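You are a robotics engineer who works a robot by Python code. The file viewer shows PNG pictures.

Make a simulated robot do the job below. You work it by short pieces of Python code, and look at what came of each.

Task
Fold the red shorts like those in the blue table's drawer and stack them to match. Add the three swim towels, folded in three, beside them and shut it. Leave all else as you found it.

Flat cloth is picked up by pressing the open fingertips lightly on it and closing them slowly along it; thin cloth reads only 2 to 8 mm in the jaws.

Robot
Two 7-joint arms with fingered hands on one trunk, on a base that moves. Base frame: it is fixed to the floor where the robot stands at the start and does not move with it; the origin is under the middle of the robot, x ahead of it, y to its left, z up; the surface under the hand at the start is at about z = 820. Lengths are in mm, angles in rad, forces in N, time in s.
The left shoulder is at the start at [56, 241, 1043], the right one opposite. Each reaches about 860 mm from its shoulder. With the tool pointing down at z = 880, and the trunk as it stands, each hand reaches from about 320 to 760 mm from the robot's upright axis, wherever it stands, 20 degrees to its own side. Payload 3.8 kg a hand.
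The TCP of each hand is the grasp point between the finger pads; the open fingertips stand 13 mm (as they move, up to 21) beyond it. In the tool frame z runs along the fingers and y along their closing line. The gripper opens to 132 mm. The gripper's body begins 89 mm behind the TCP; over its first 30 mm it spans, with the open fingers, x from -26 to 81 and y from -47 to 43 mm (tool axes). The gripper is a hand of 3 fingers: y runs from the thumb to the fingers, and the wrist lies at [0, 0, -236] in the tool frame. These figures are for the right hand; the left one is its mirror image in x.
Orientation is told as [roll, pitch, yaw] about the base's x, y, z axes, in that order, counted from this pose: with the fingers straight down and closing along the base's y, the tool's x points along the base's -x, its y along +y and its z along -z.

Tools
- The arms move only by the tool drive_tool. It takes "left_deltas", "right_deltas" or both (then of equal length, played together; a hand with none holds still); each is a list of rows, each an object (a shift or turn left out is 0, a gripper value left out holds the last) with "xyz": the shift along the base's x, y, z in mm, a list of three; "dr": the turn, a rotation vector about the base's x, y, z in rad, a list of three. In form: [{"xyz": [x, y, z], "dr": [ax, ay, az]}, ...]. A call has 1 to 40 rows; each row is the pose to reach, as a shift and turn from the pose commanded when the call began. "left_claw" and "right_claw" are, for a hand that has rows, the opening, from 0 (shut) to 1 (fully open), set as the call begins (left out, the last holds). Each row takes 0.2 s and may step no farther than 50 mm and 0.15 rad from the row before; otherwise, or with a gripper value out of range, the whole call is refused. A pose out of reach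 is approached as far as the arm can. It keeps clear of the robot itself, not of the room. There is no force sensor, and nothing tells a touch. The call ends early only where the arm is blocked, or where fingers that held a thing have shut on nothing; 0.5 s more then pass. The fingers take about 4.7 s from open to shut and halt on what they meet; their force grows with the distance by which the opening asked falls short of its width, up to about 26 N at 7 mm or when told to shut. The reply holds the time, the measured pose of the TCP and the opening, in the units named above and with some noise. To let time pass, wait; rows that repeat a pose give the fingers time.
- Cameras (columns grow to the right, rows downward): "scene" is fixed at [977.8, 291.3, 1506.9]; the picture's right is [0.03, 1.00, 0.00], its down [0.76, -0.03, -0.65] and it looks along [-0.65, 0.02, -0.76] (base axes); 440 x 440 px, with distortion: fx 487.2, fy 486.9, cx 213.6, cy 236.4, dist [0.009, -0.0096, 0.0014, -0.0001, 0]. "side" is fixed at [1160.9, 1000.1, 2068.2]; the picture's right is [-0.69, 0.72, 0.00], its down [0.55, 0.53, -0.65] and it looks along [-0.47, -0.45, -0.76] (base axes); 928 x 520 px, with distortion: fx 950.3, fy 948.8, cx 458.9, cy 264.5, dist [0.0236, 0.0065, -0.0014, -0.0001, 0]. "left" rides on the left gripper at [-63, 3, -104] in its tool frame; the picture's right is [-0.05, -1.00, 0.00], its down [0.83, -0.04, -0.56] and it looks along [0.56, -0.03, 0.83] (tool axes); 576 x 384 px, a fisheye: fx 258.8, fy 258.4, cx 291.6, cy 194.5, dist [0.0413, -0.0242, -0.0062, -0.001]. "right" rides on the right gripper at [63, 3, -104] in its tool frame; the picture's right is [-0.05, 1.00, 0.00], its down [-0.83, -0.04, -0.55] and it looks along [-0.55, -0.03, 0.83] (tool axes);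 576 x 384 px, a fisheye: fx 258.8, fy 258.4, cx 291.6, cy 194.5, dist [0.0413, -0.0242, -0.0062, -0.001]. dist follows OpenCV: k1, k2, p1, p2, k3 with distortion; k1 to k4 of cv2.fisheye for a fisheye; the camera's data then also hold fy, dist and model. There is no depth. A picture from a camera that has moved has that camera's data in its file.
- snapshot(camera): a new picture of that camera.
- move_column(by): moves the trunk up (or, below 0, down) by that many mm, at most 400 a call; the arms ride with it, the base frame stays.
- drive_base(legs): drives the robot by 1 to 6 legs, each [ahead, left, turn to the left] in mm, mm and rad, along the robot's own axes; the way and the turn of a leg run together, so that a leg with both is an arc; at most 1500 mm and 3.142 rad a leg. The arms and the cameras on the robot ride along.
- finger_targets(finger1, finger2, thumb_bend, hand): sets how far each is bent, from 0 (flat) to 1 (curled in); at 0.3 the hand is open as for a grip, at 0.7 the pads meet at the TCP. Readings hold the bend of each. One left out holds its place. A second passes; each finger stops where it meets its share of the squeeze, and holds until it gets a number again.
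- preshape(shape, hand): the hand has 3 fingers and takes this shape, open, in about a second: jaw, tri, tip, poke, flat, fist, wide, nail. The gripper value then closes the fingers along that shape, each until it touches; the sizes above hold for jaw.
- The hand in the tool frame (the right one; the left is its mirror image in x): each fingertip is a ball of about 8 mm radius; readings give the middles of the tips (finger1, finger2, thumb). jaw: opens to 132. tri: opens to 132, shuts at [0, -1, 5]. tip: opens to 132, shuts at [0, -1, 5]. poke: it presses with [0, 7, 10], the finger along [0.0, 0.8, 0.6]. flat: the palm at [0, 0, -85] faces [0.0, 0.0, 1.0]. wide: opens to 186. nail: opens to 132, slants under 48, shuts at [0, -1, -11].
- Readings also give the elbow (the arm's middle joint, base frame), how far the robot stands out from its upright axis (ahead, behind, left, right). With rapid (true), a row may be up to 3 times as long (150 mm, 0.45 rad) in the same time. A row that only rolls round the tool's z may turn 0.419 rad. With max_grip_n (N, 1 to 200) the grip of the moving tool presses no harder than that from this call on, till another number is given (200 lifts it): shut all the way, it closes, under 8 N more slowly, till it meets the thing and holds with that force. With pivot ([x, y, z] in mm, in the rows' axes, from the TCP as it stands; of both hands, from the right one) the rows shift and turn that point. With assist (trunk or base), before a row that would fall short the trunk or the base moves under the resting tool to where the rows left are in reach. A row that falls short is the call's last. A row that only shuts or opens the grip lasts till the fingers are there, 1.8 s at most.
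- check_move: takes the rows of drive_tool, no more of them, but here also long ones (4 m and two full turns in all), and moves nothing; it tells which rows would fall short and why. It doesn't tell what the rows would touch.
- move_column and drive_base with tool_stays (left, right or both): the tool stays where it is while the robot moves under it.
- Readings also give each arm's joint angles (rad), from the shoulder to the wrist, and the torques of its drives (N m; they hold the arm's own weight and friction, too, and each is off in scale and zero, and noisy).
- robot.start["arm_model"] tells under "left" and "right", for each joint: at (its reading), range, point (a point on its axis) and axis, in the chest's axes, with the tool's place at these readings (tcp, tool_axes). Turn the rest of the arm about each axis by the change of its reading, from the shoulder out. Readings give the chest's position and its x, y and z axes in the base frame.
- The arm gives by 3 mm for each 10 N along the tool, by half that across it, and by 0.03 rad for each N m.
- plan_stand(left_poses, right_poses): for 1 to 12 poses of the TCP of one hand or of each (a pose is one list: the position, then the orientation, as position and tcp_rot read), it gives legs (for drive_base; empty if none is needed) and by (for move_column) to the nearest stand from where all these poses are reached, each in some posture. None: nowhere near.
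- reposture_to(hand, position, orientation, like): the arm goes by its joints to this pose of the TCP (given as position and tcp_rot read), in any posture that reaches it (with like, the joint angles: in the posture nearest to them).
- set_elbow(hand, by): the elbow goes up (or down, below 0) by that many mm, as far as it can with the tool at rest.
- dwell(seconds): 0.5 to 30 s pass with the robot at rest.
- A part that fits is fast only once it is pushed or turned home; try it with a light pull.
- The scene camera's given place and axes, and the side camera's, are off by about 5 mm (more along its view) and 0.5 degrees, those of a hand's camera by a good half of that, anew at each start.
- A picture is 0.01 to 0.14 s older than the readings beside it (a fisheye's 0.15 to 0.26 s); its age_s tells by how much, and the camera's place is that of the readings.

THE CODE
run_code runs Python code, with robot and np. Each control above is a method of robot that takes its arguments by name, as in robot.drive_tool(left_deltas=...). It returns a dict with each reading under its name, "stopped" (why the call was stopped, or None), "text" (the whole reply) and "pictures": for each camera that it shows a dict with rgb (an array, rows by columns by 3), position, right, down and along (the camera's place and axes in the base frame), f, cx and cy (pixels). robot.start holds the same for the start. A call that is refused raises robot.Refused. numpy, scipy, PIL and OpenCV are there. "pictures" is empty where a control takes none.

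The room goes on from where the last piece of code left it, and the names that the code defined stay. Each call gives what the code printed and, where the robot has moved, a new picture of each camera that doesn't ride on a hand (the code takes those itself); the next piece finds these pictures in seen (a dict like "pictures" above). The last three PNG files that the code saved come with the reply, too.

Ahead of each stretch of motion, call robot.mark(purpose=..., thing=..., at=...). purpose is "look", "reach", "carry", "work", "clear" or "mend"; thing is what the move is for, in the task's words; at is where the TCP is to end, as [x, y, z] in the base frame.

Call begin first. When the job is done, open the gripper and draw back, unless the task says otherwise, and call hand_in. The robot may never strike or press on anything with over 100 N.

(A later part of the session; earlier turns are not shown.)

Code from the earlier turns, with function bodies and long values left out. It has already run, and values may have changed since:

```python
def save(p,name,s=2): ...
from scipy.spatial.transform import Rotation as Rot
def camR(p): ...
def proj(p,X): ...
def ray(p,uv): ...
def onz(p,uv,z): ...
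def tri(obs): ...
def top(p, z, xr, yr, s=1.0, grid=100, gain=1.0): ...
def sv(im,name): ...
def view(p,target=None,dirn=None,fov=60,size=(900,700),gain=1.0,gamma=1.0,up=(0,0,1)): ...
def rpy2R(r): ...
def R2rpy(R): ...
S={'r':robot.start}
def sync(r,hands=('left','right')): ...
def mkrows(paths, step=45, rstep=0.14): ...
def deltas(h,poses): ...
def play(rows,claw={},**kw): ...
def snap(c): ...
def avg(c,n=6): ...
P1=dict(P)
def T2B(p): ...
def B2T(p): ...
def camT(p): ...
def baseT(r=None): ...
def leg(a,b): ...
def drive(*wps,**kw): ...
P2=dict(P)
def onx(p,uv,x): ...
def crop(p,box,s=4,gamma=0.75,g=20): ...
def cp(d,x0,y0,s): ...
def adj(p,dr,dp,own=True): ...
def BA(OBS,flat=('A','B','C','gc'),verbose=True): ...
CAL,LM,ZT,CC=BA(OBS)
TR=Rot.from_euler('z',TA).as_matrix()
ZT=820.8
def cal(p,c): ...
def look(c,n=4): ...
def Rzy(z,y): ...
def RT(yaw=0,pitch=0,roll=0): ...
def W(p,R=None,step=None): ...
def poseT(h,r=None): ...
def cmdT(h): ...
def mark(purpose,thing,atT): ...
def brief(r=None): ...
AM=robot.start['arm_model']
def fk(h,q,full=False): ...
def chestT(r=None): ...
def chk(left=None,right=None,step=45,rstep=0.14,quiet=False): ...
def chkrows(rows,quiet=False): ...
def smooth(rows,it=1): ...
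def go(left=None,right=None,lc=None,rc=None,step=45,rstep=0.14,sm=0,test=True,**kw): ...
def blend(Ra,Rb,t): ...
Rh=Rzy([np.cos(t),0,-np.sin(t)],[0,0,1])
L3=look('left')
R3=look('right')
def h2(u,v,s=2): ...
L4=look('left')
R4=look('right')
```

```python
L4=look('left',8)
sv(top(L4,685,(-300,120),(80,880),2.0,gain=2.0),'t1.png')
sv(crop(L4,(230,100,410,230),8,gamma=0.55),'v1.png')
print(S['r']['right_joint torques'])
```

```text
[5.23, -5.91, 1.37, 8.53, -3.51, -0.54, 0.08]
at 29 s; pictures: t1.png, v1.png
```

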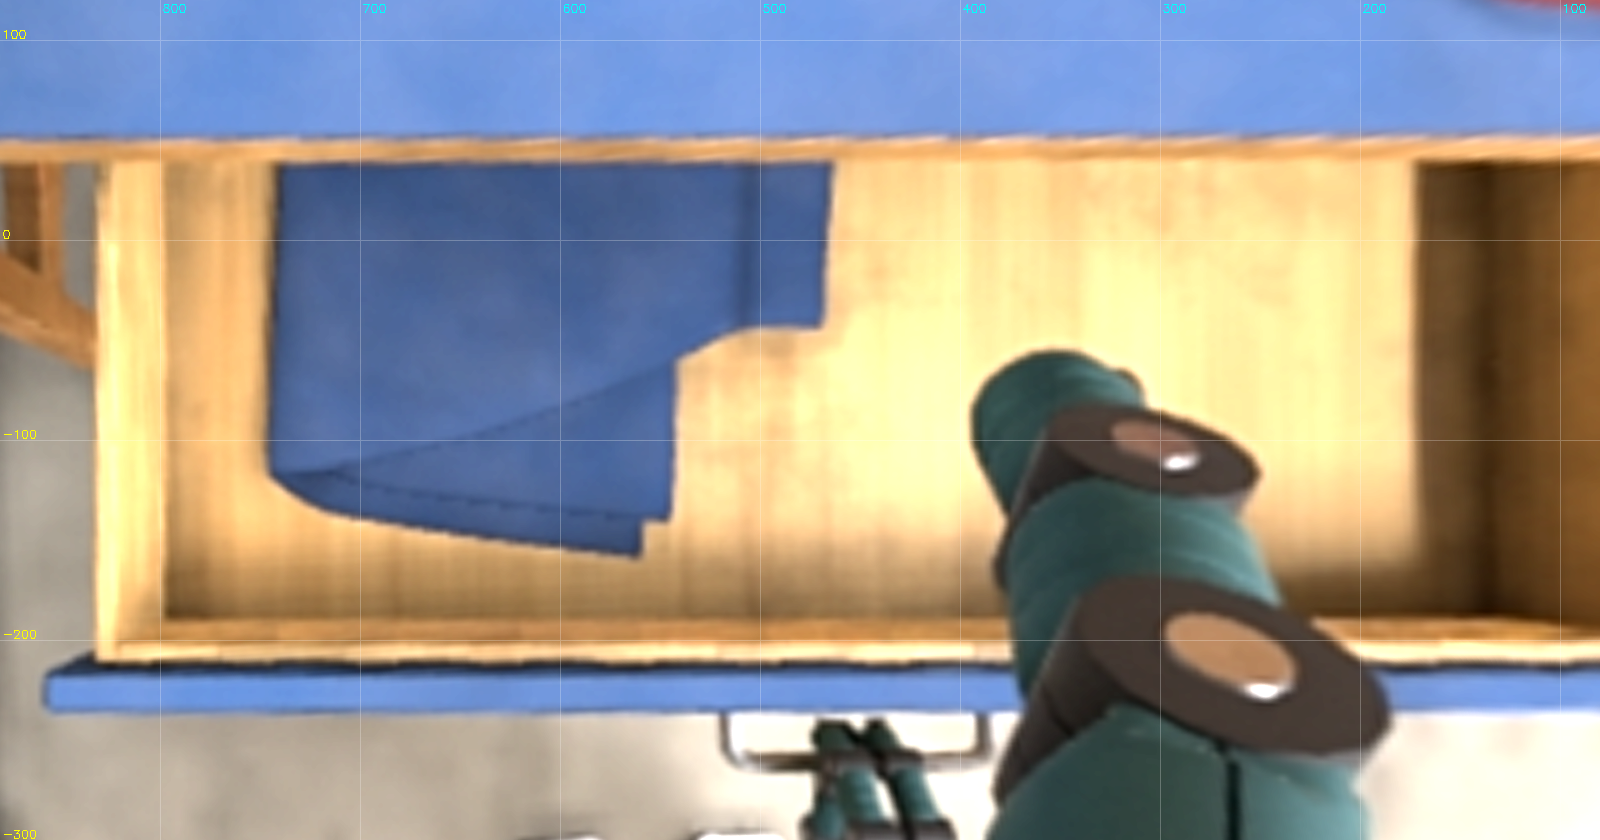

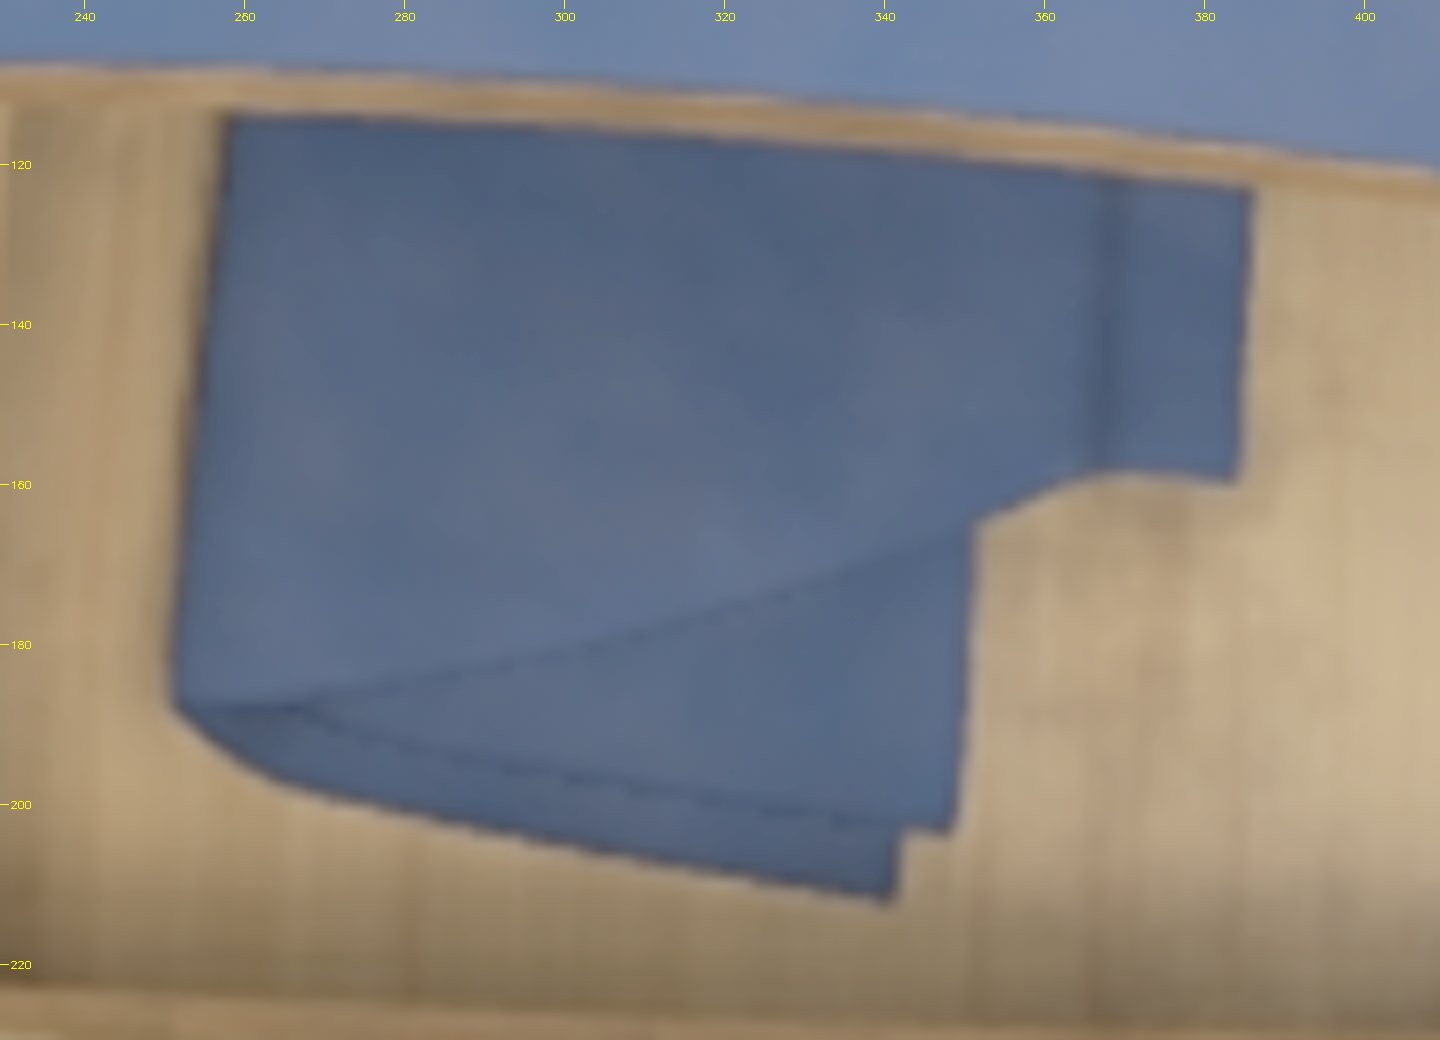

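```python
Rl=RT(-18,-58)
mark('look',"shorts in the drawer",[-150,690,850])
r=go(left=[W([-150,690,850],Rl)]);brief()
L5=look('left',8)
save(L5,'l.png')
sv(top(L5,685,(-260,260),(80,880),2.0,gain=2.0),'t1.png')
```

```text
t 31.5 stopped None baseT [-6.11439e+02  3.94318e+02  2.20000e-02] trunk [-340.0, 142.0] out [520.0, 280.0, 630.0, 310.0]
left [-150.1  690.2  849.8] z [ 0.81 -0.26 -0.53] y [ 0.31  0.95 -0.  ] w 131.9 bend [0.3, 0.3, 0.3] q [-0.497, 1.738, 0.656, 2.494, -2.848, 0.586, -0.178] elb [-530.  957. 1087.]
right [-248.   467.6  716.8] z [ 0.96 -0.   -0.26] y [0.26 0.   0.96] w 0.6 bend [0.73, 0.73, 0.69] q [1.011, 0.145, -1.524, 1.932, -0.908, -1.977, 1.431] elb [-384.  187.  738.]
at 32 s; pictures: scene, side, l.png, t1.png
```

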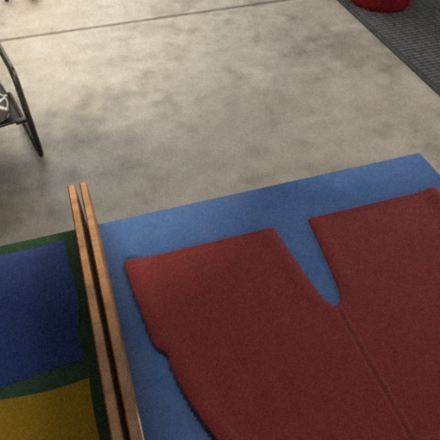

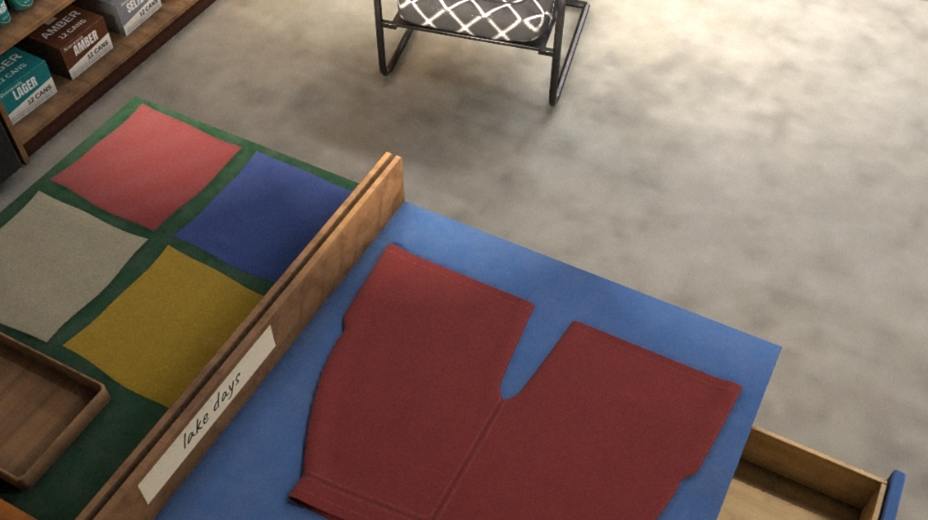

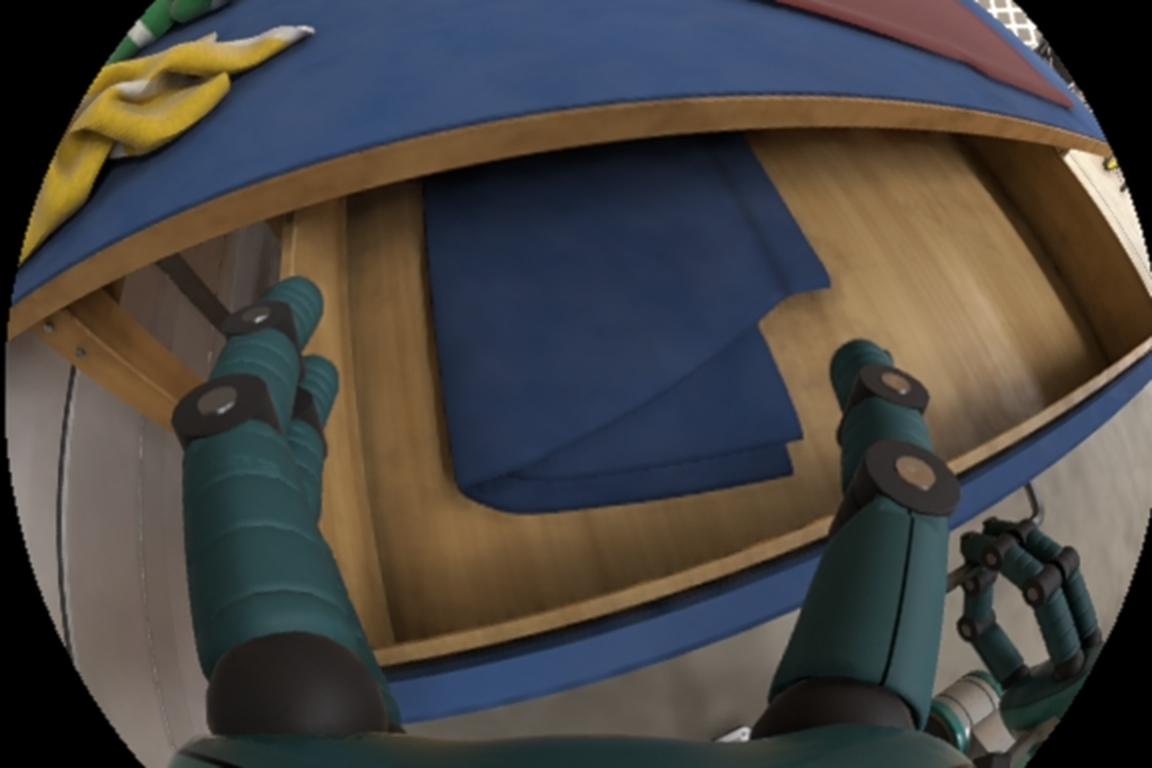

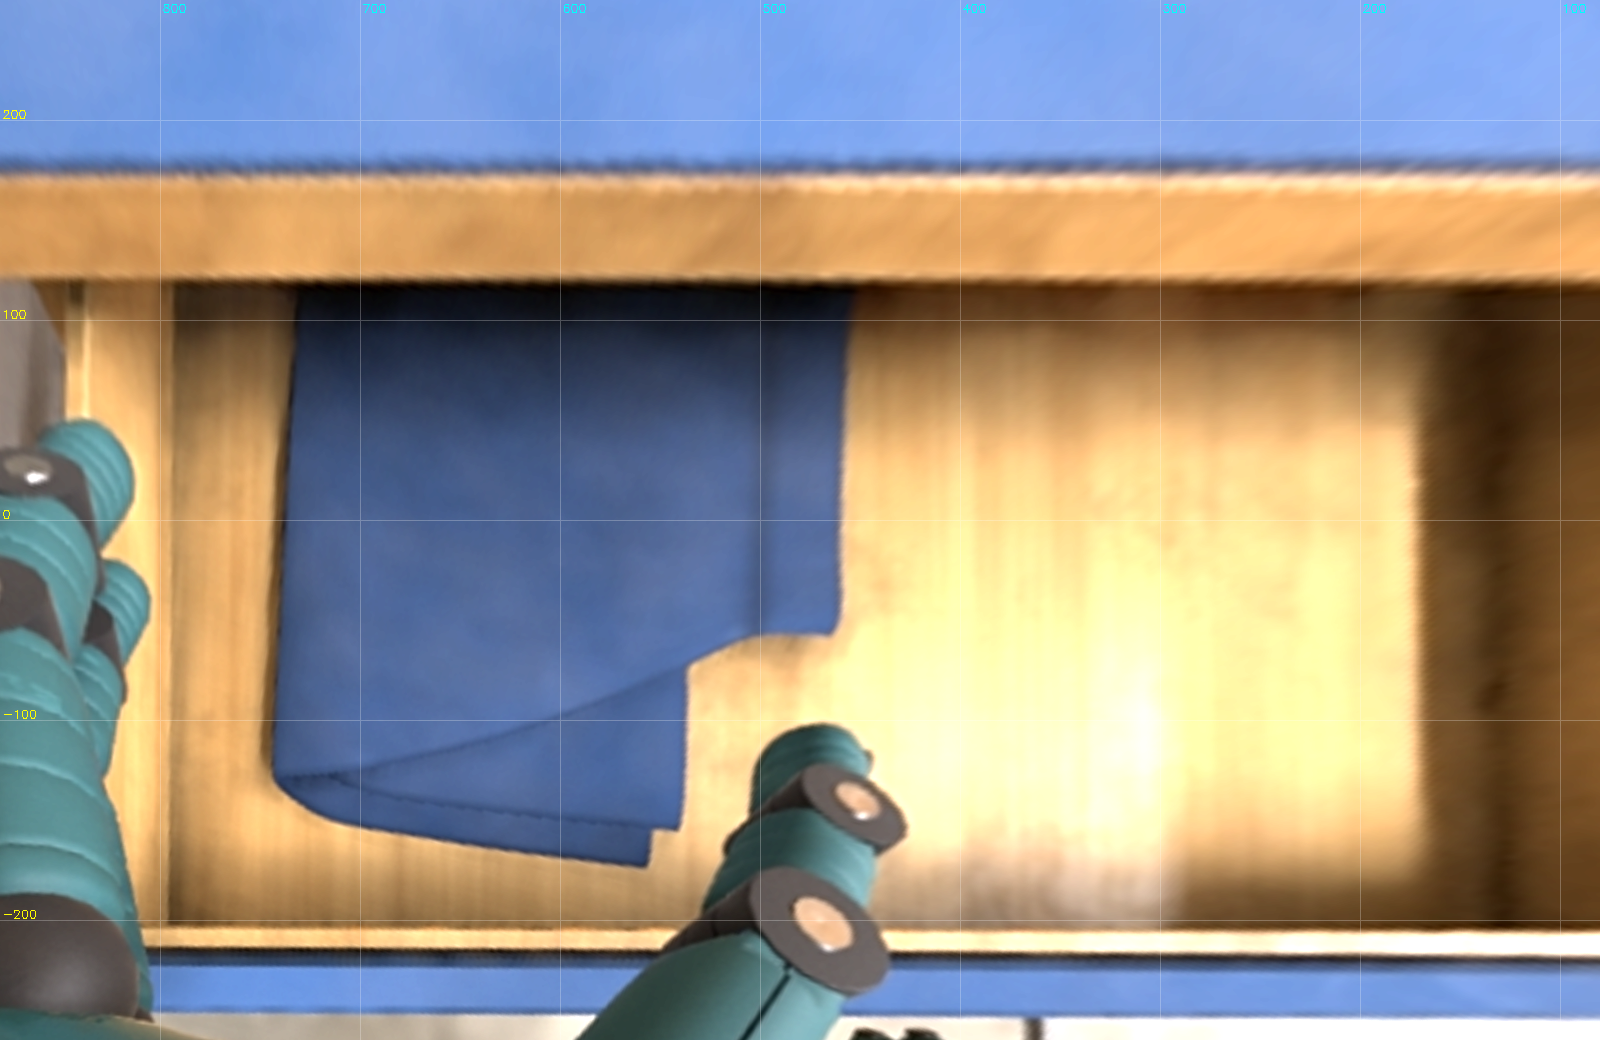

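```python
print('belly eye',tri([(P1['scene'],(82,127)),(P1['side'],(460,105))]))
print('belly tip',tri([(P1['scene'],(105,165)),(P1['side'],(512,160))]))
print('knee',tri([(P1['scene'],(141,185)),(P1['side'],(555,195))]))
LIM={h:np.array(AM[h]['range']) for h in AM}
def ik(h,p,R,q0,chest,it=60,margin=0.03,center=0.02):
    c,Rc=chest;pl=Rc.T@(np.array(p,float)-c);Rl=Rc.T@R;q=np.array(q0,float);lo,hi=LIM[h][:,0]+margin,LIM[h][:,1]-margin
    for i in range(it):
        pp,RR,pts,ax=fk(h,q,True);e=np.r_[(pl-pp)/300,Rot.from_matrix(Rl@RR.T).as_rotvec()]
        if np.linalg.norm(e)<1e-3 and i>3:break
        J=np.r_[np.cross(ax,pp-pts).T/300,ax.T];w=np.ones(7)
        for k in range(2):
            Jw=J*w;Ji=Jw.T@np.linalg.inv(Jw@Jw.T+2e-3*np.eye(6));dq=Ji@e
            g=-((q-(lo+hi)/2)/((hi-lo)/2))**7*center*10*(i<it//2)
            dq=dq+w*(g-Ji@(Jw@g))
            bad=((q+dq<lo)&(dq<0))|((q+dq>hi)&(dq>0))
            if not bad.any():break
            w[bad]=0.05
        n=np.abs(dq).max()
        if n>0.3:dq*=0.3/n
        q=np.clip(q+dq,lo,hi)
    pp,RR=fk(h,q);return q,np.linalg.norm(pl-pp),Rot.from_matrix(Rl@RR.T).magnitude()
def chestAt(b,dz=0):
    Rz=Rot.from_euler('z',b[2]).as_matrix();return np.array([b[0],b[1],0])+Rz@np.array([51.9,1.7,1038.8+dz]),Rz@np.array(robot.start['chest axes']).T
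for tilt in (0,20,30,45):
    q=np.array([1.6,0.5,-1.2,1.0,0,-0.5,0]);best=0
    for x in range(600,1000,10):
        q,e,a=ik('right',[x,-240,828],RT(0,-tilt),q,chestAt([0,0,0]))
        if e<2 and a<0.02:best=x;qb=q
    print(tilt,best,qb.round(2))
b=baseT()
def psT(left=None,right=None):
    f=lambda L:[list(T2B(p))+list(R2rpy(TR@R)) for p,R in L]
    a={}
    if left:a['left_poses']=f(left)
    if right:a['right_poses']=f(right)
    return robot.plan_stand(**a)['text'].replace('\n',' ')
for d in (720,760,800,850,900):
    print(d,psT(right=[([b[0]+d,b[1]-240,828],RT(0,0))]))
    chk(left=[W([b[0]+d,b[1]+240,828],RT(0,0))],step=500,rstep=2)
```

```text
belly eye (array([170.16483983,  56.08727718, 911.8676864 ]), [0.2798132528870616, 0.2798132528870962])
belly tip (array([ -8.63951945,  41.44943665, 649.49449544]), [6.605302808961046, 6.6053028089610875])
knee (array([-84.86769135, 110.84550411, 517.49247996]), [5.156298637922714, 5.156298637922763])
0 720 [ 2.08  0.63 -1.45  0.34  1.72 -1.58 -1.41]
20 800 [ 2.02  0.64 -1.23  0.39  1.44 -1.25 -1.37]
30 840 [ 1.99  0.56 -1.05  0.25  1.26 -1.06 -1.44]
45 880 [ 1.84  0.61 -0.82  0.49  0.92 -0.84 -1.28]
720 legs: [[150.0, 0.0, 0.0]] by: 0.0
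1 rows: left hand would fall short: row 1 (row 1: joint 2 at its end (1 is at the shoulder); short by 93.0 mm and 0.367 rad; the last pose is in reach with the trunk moved by -100.0 mm)
760 legs: [[225.0, 0.0, 0.0]] by: 0.0
1 rows: left hand would fall short: row 1 (row 1: joint 2 at its end (1 is at the shoulder); short by 119.0 mm and 0.419 rad; no clear posture reaches the last pose from here; it does with the base 100.0 mm ahead and 0.0 to the left; it does with the tool turned by [-0.506, -0.14, 0.0] rad about the base axes)
800 legs: [[225.0, 0.0, 0.0]] by: 0.0
1 rows: left hand would fall short: row 1 (row 1: joint 2 at its end (1 is at the shoulder); short by 147.0 mm and 0.454 rad; no clear posture reaches the last pose from here; it does with the base 200.0 mm ahead and 0.0 to the left)
850 legs: [[225.0, 0.0, 0.0], [0.0, 0.0, 0.262]] by: 0.0
1 rows: left hand would fall short: row 1 (row 1: joint 2 at its end (1 is at the shoulder); short by 187.0 mm and 0.506 rad; no clear posture reaches the last pose from here; it does with the base 200.0 mm ahead and 0.0 to the left)
900 legs: [[225.0, 0.0, 0.0], [0.0, 0.0, 0.524]] by: 0.0
1 rows: left hand would fall short: row 1 (row 1: joint 2 at its end (1 is at the shoulder); short by 227.0 mm and 0.541 rad; no clear posture reaches the last pose from here; it does with the base 300.0 mm ahead and 0.0 to the left)
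at 32 s; pictures: scene, side
```

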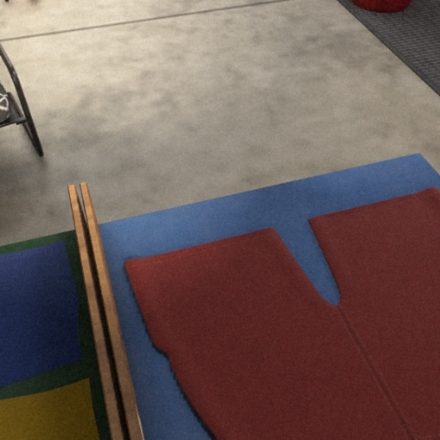

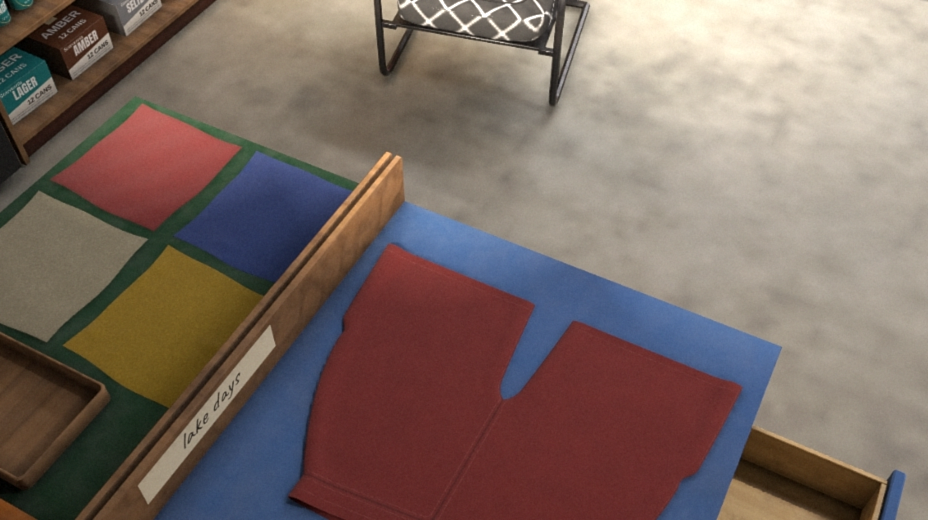

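```python
SD=look('side',4);SC=look('scene',4)
a=top(SD,825,(-40,740),(-20,680),1.1,gain=1.6,grid=50);b=top(cal(P1['left'],'left'),825,(-40,740),(-20,680),1.1,gain=2.0,grid=50)
sv(np.hstack([a,b]),'t1.png')
q=np.array([2.0,0.9,-1.2,1.5,-1.2,1.5,-1.0])
print(fk('left',q),fk('right',q))
for n in 'EFGHIW':
    p=LM[n]-[-7.5,-3,0];print(n,(Rot.from_euler('z',0.007).as_matrix()@p).round(1))
print('far waist',tri([(SD,(289,497)),(cal(P1['left'],'left'),(398,172)),(cal(P2['left'],'left'),(461.5,141.5)),(cal(P2['right'],'right'),(293,275))]))
print('near waist',tri([(L4,h2(694,60)),(cal(P1['left'],'left'),(252,155)),(cal(P2['left'],'left'),(472,229)),(cal(P2['right'],'right'),(359.5,231))]))
```

```text
(array([495.25611165,  36.19410258,  94.15718914]), array([[-0.78043907,  0.54946142,  0.29835072],
       [ 0.47068282,  0.83041715, -0.29814495],
       [-0.41158221, -0.09230692, -0.90671184]])) (array([495.12909354, -36.2734094 ,  94.2416158 ]), array([[ 0.7803416 ,  0.549644  ,  0.29818102],
       [ 0.47090419, -0.83036477,  0.29811884],
       [ 0.411388  , -0.09220945, -0.90676875]]))
E [ 34.6 108.4 827.5]
F [315.6 108.6 823.2]
G [385.3 108.9 823.3]
H [665.9 108.3 827.8]
I [350.7 299.  823.1]
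W [349.9 525.7 826. ]
far waist (array([545.16026255, 590.3083471 , 829.8262398 ]), [0.5229478319187608, 2.1737253692742313, 2.8731749652523164, 2.3855867643217157])
near waist (array([158.11833324, 589.10275267, 833.04478142]), [1.8201124970540916, 2.9540501106440704, 2.9539782113584536, 3.773517662529542])
at 32 s; pictures: t1.png
```

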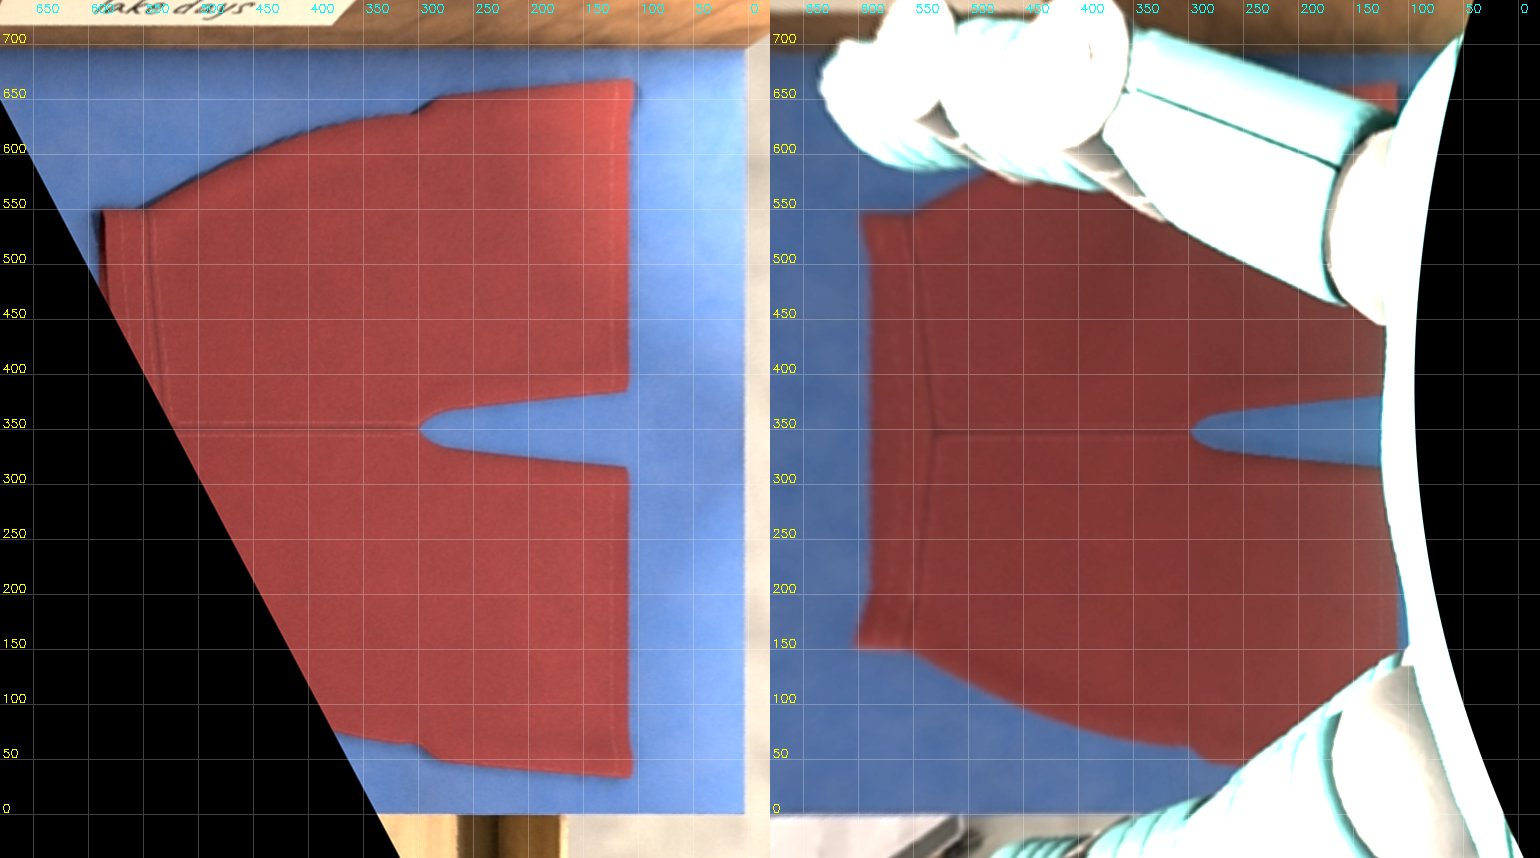

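```python
def HR(h,yaw=0,tilt=0,roll=0):
    # natural hand: thumb inward, camera on the far side. yaw about z (deg), tilt forward, roll about the heading
    R=RT(0 if h=='left' else 180)
    return Rot.from_euler('z',yaw,degrees=True).as_matrix()@Rot.from_euler('x',roll,degrees=True).as_matrix()@Rot.from_euler('y',-tilt,degrees=True).as_matrix()@R
QN=np.array([1.9,0.9,-1.2,1.4,-1.4,1.5,-0.8])
def trace(h,poses,b,q0=QN,show=True):
    q=np.array(q0);ok=True;out=[]
    for p,R in poses:
        q,e,a=ik(h,p,R,q,chestAt(b),it=80);out.append(q)
        if e>2 or a>0.02: ok=False
        if show: print('  ',h,np.round(p),q.round(2),round(e,1),round(a,3))
    return ok,out
for b in [(-200,350,0),(-200,350,0.2),(-200,400,0.25),(-200,300,0.15)]:
    res=[]
    for h,p in (('right',[645,148,833]),('left',[525,550,833])):
        for tl in range(0,50,3):
            if trace(h,[(p,HR(h,0,tl))],b,show=False)[0]: break
        res.append(tl)
    print(b,res)
b=(-200,350,0.2)
trace('right',[([645,148,833],HR('right',0,28)),([560,165,1000],HR('right',0,20)),([350,165,1100],HR('right',0,0)),([150,165,1000],HR('right',0,-25)),([56,165,845],HR('right',0,-40))],b)
trace('left',[([525,550,833],HR('left',0,20)),([470,530,940],HR('left',0,15)),([350,530,1000],HR('left',0,0)),([230,530,940],HR('left',0,-25)),([176,530,845],HR('left',0,-40))],b);
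```

```text
(-200, 350, 0) [33, 3]
(-200, 350, 0.2) [21, 15]
(-200, 400, 0.25) [18, 18]
(-200, 300, 0.15) [24, 9]
   right [645 148 833] [ 1.89  1.01 -1.25  0.84 -1.78  1.13 -1.07] 0.1 0.0
   right [ 560  165 1000] [ 2.18  1.16 -1.23  1.06 -1.66  1.59 -0.98] 0.0 0.0
   right [ 350  165 1100] [ 2.75  1.4  -1.7   1.48 -1.06  1.91 -0.69] 0.1 0.0
   right [ 150  165 1000] [ 2.61  1.68 -1.66  2.15 -0.67  1.81 -0.31] 0.1 0.0
   right [ 56 165 845] [ 2.25  1.66 -1.89  2.45 -0.86  1.39 -0.36] 0.2 0.001
   left [525 550 833] [ 2.07  0.54 -1.3   0.78 -1.73  1.28 -1.06] 0.0 0.0
   left [470 530 940] [ 2.23  0.64 -1.28  0.98 -1.61  1.54 -0.94] 0.0 0.0
   left [ 350  530 1000] [ 2.34  0.8  -1.29  1.25 -1.31  1.82 -0.76] 0.1 0.0
   left [230 530 940] [ 2.35  0.89 -1.55  1.49 -0.88  1.81 -0.65] 0.0 0.0
   left [176 530 845] [ 2.19  0.84 -1.67  1.56 -0.81  1.73 -0.67] 0.0 0.0
at 32 s; pictures: none, as the robot has not moved
```

```python
mark('work',"blue table's drawer",[-2,467,720])
r=go(left=[W([-110,690,1040],RT(-10,-35)),W([-105,690,1050],RT(-10,-35))],right=[W([-26,467,720],Rh,30),W([-2,467,720],Rh,8)]);brief()
print(r['right_joint torques'])
L6=look('left');R6=look('right');save(L6,'l.png');save(R6,'r.png')
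```

```text
t 34.9 stopped None baseT [-6.11535e+02  3.94345e+02  2.20000e-02] trunk [-340.0, 142.0] out [620.0, 280.0, 590.0, 310.0]
left [-105.3  690.6 1049.6] z [ 0.57 -0.1  -0.82] y [ 0.17  0.98 -0.  ] w 131.9 bend [0.3, 0.3, 0.3] q [-0.305, 2.07, 1.328, 1.977, -1.414, 1.293, -0.888] elb [-449.  913. 1167.]
right [ -9.  465.9 717.9] z [ 0.96 -0.   -0.27] y [ 0.27 -0.    0.96] w 1.6 bend [0.74, 0.75, 0.69] q [1.159, 0.204, -1.014, 1.525, -0.654, -1.365, 1.4] elb [-327.  182.  774.]
[13.97, 0.03, 9.17, 4.7, -2.9, 1.87, 0.0]
at 35 s; pictures: scene, side, l.png, r.png
```

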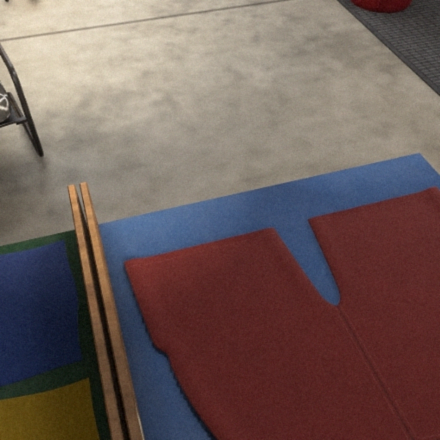

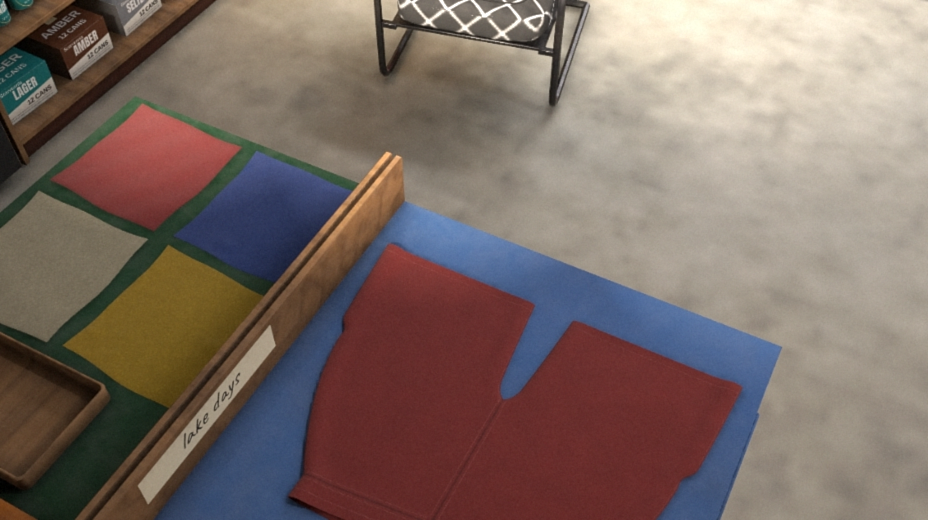

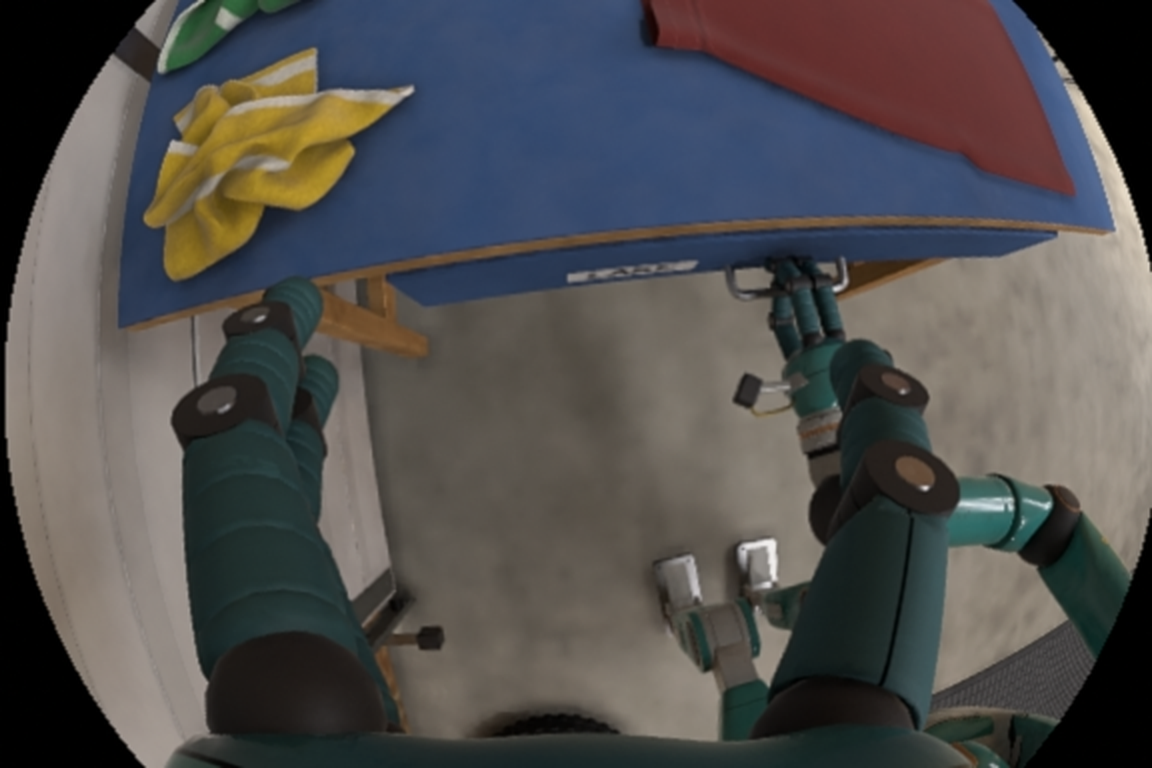

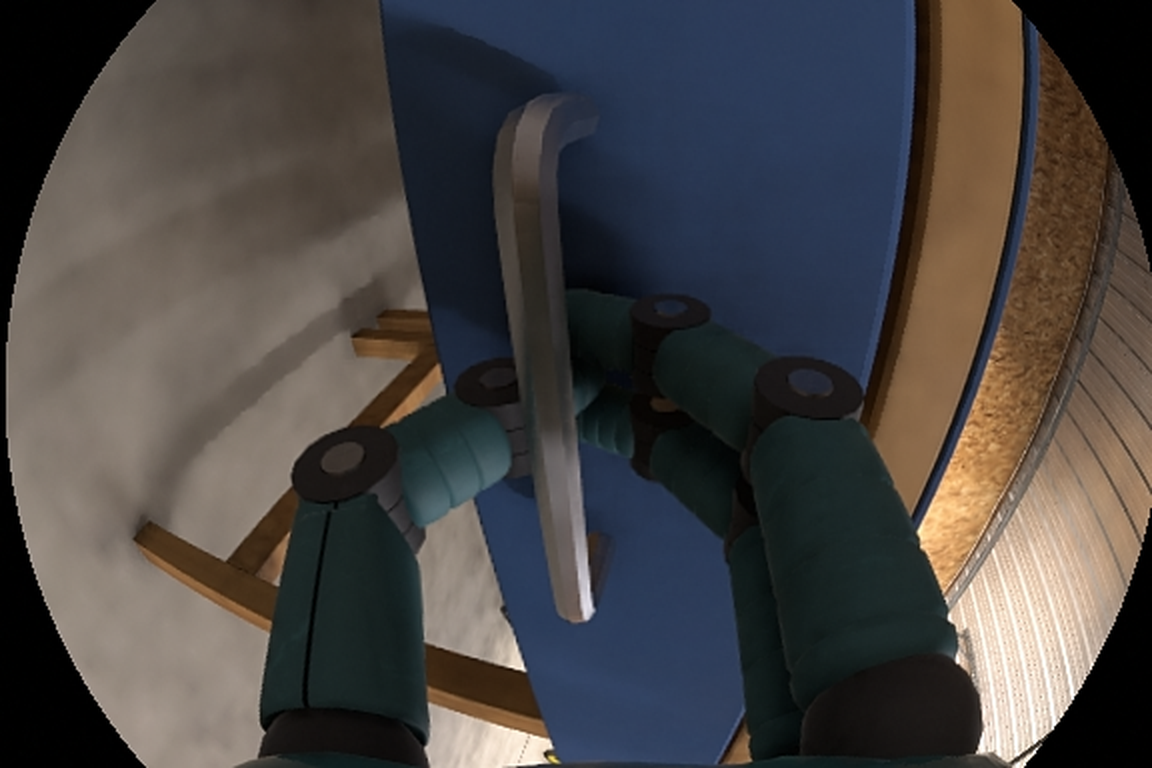

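```python
mark('clear',"blue table's drawer",[-100,300,1000])
rows={'right':[W([-16,467,721],Rh)]*5}
play(rows,{'right':0.3})
r=go(right=[W([-85,467,740],Rh,35),W([-80,380,900],blend(Rh,HR('right',0,34),0.15)),W([-70,260,1010],blend(Rh,HR('right',0,34),0.35))],sm=1);brief()
def relto(p,R,bfrom,bto):
    Ra=Rot.from_euler('z',bto[2]-bfrom[2]).as_matrix()
    return Ra@(np.array(p,float)-[bfrom[0],bfrom[1],0])+[bto[0],bto[1],0],Ra@R
B1=(-200,350,0.2)
TG={}
for h,p in (('right',[430,150,1020]),('left',[370,550,1020])):
    pp,RR=relto(p,HR(h,0,30),B1,baseT());q,e,a=ik(h,pp,RR,QN,chestT());print(h,pp.round(),q.round(2),e,a);TG[h]=(pp,RR,q)
    q0=np.array(S['r'][h+'_joint angles']);c,Rc=chestT()
    for t in np.linspace(0,1,7):
        p_,R_,pts,_=fk(h,q0+(q-q0)*t,True);print('   ',(Rc@p_+c).round(),(Rc@pts[3]+c).round())
```

```text
t 39.3 stopped None baseT [-6.11535e+02  3.94345e+02  2.20000e-02] trunk [-340.0, 142.0] out [570.0, 280.0, 590.0, 320.0]
left [-104.3  691.1 1049.4] z [ 0.57 -0.1  -0.82] y [ 0.17  0.98 -0.  ] w 131.9 bend [0.3, 0.3, 0.3] q [-0.305, 2.072, 1.33, 1.976, -1.414, 1.293, -0.888] elb [-448.  912. 1167.]
right [ -70.4  260.  1010. ] z [ 0.87 -0.13 -0.48] y [ 0.36 -0.51  0.78] w 40.1 bend [0.58, 0.58, 0.58] q [1.361, -0.199, 0.009, 2.36, -0.716, -2.014, 0.384] elb [-314.  302.  827.]
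right [ -27.   86. 1020.] [ 2.11  1.56 -1.12  1.87 -1.67  1.57 -0.57] 0.10289005302769211 0.0003227645044869243
    [ -70.  260. 1010.] [-314.  302.  827.]
    [ -66.  238. 1236.] [-255.  234.  861.]
    [-172.  332. 1380.] [-216.  162.  916.]
    [-243.  477. 1345.] [-205.   90.  981.]
    [-179.  522. 1189.] [-225.   20. 1047.]
    [ -50.  371. 1056.] [-273.  -44. 1101.]
    [ -27.   86. 1020.] [-344.  -96. 1136.]
left [ -15.  490. 1020.] [ 2.27  1.04 -1.19  1.73 -1.69  1.53 -0.55] 0.015215899304848684 7.973633314483257e-05
    [-104.  691. 1050.] [-449.  913. 1167.]
    [-102.  778. 1054.] [-483.  938. 1132.]
    [ -90.  809. 1023.] [-476.  951. 1078.]
    [-59. 769. 986.] [-427.  942. 1034.]
    [-26. 675. 972.] [-352.  906. 1026.]
    [-13. 568. 985.] [-284.  847. 1067.]
    [ -15.  490. 1020.] [-252.  774. 1148.]
at 39 s; pictures: scene, side
```

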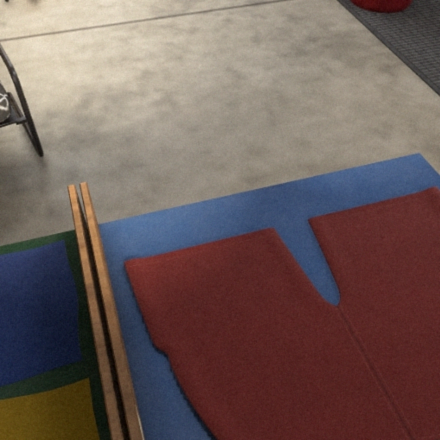

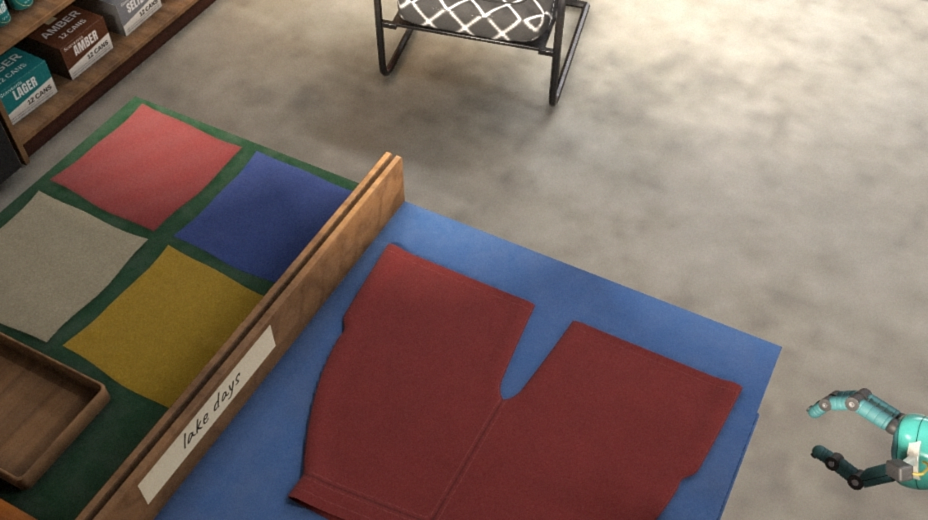

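```python
def repo(h,p,R,q):
    r=robot.reposture_to(hand=h,position=[float(v) for v in T2B(p)],orientation=[float(v) for v in R2rpy(TR@R)],like=[float(v) for v in q]);sync(r);return r
mark('reach','red shorts',TG['right'][0])
try:
    r=repo('right',*TG['right']);brief()
    mark('reach','red shorts',TG['left'][0])
    r=repo('left',*TG['left']);brief()
except robot.Refused as e: print('refused',e)
```

```text
t 44.9 stopped None baseT [-6.11439e+02  3.94318e+02  2.20000e-02] trunk [-340.0, 142.0] out [600.0, 280.0, 590.0, 570.0]
left [-104.1  691.  1049.3] z [ 0.57 -0.1  -0.82] y [ 0.17  0.98 -0.  ] w 131.9 bend [0.3, 0.3, 0.3] q [-0.305, 2.072, 1.33, 1.976, -1.412, 1.295, -0.888] elb [-449.  913. 1166.]
right [ -27.3   85.8 1020.3] z [ 0.5  -0.09 -0.86] y [-0.18 -0.98 -0.  ] w 40.1 bend [0.58, 0.58, 0.58] q [2.1, 1.564, -1.098, 1.874, -1.669, 1.573, -0.564] elb [-344.  -97. 1134.]
t 51.0 stopped None baseT [-6.11439e+02  3.94318e+02  2.20000e-02] trunk [-340.0, 142.0] out [640.0, 280.0, 440.0, 570.0]
left [ -14.6  490.5 1019.6] z [ 0.49 -0.09 -0.87] y [0.17 0.98 0.  ] w 131.9 bend [0.3, 0.3, 0.3] q [2.239, 1.031, -1.154, 1.731, -1.703, 1.55, -0.555] elb [-250.  773. 1143.]
right [ -27.2   86.  1020. ] z [ 0.5  -0.09 -0.86] y [-0.18 -0.98 -0.  ] w 40.1 bend [0.58, 0.58, 0.58] q [2.108, 1.566, -1.115, 1.876, -1.667, 1.564, -0.564] elb [-345.  -98. 1136.]
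at 51 s; pictures: scene, side
```

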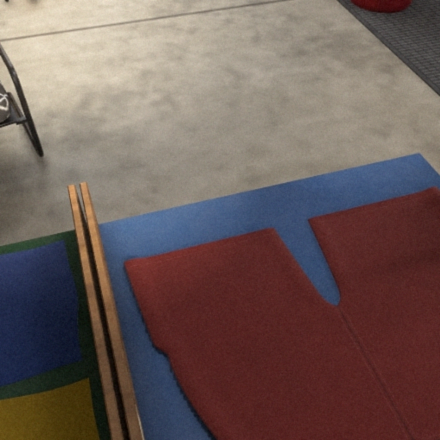

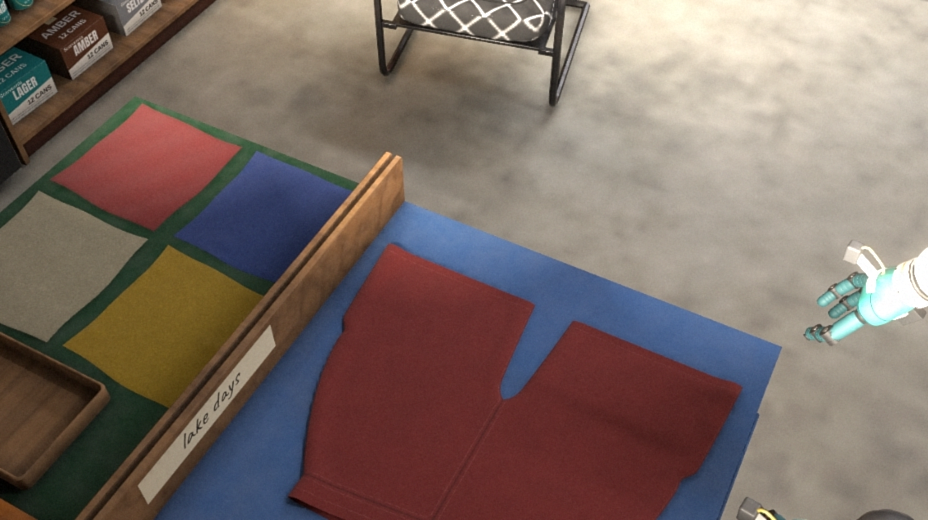

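```python
mark('reach','red shorts',[430,150,1020])
r=drive(B1);brief()
L7=look('left');R7=look('right');save(L7,'l.png');save(R7,'r.png')
a=top(L7,824,(-40,740),(-20,680),1.0,gain=1.6,grid=50);b=top(R7,824,(-40,740),(-20,680),1.0,gain=1.6,grid=50)
sv(np.hstack([a,b]),'t1.png')
```

```text
legs [[404.5, -89.7, 0.1782]]
stopped None baseT [-2.10568e+02  3.47813e+02  2.00000e-01]
t 53.9 stopped None baseT [-2.10568e+02  3.47813e+02  2.00000e-01] trunk [-340.0, 141.0] out [640.0, 280.0, 440.0, 570.0]
left [ 365.8  547.5 1019.4] z [ 0.5   0.   -0.87] y [-0.  1. -0.] w 131.9 bend [0.3, 0.3, 0.3] q [2.239, 1.031, -1.154, 1.733, -1.703, 1.55, -0.552] elb [  85.  785. 1143.]
right [ 424.9  147.8 1019.8] z [ 0.5   0.   -0.87] y [-0. -1. -0.] w 40.1 bend [0.58, 0.58, 0.58] q [2.108, 1.566, -1.115, 1.876, -1.667, 1.564, -0.562] elb [ 144.  -88. 1136.]
at 54 s; pictures: scene, side, l.png, r.png, t1.png
```

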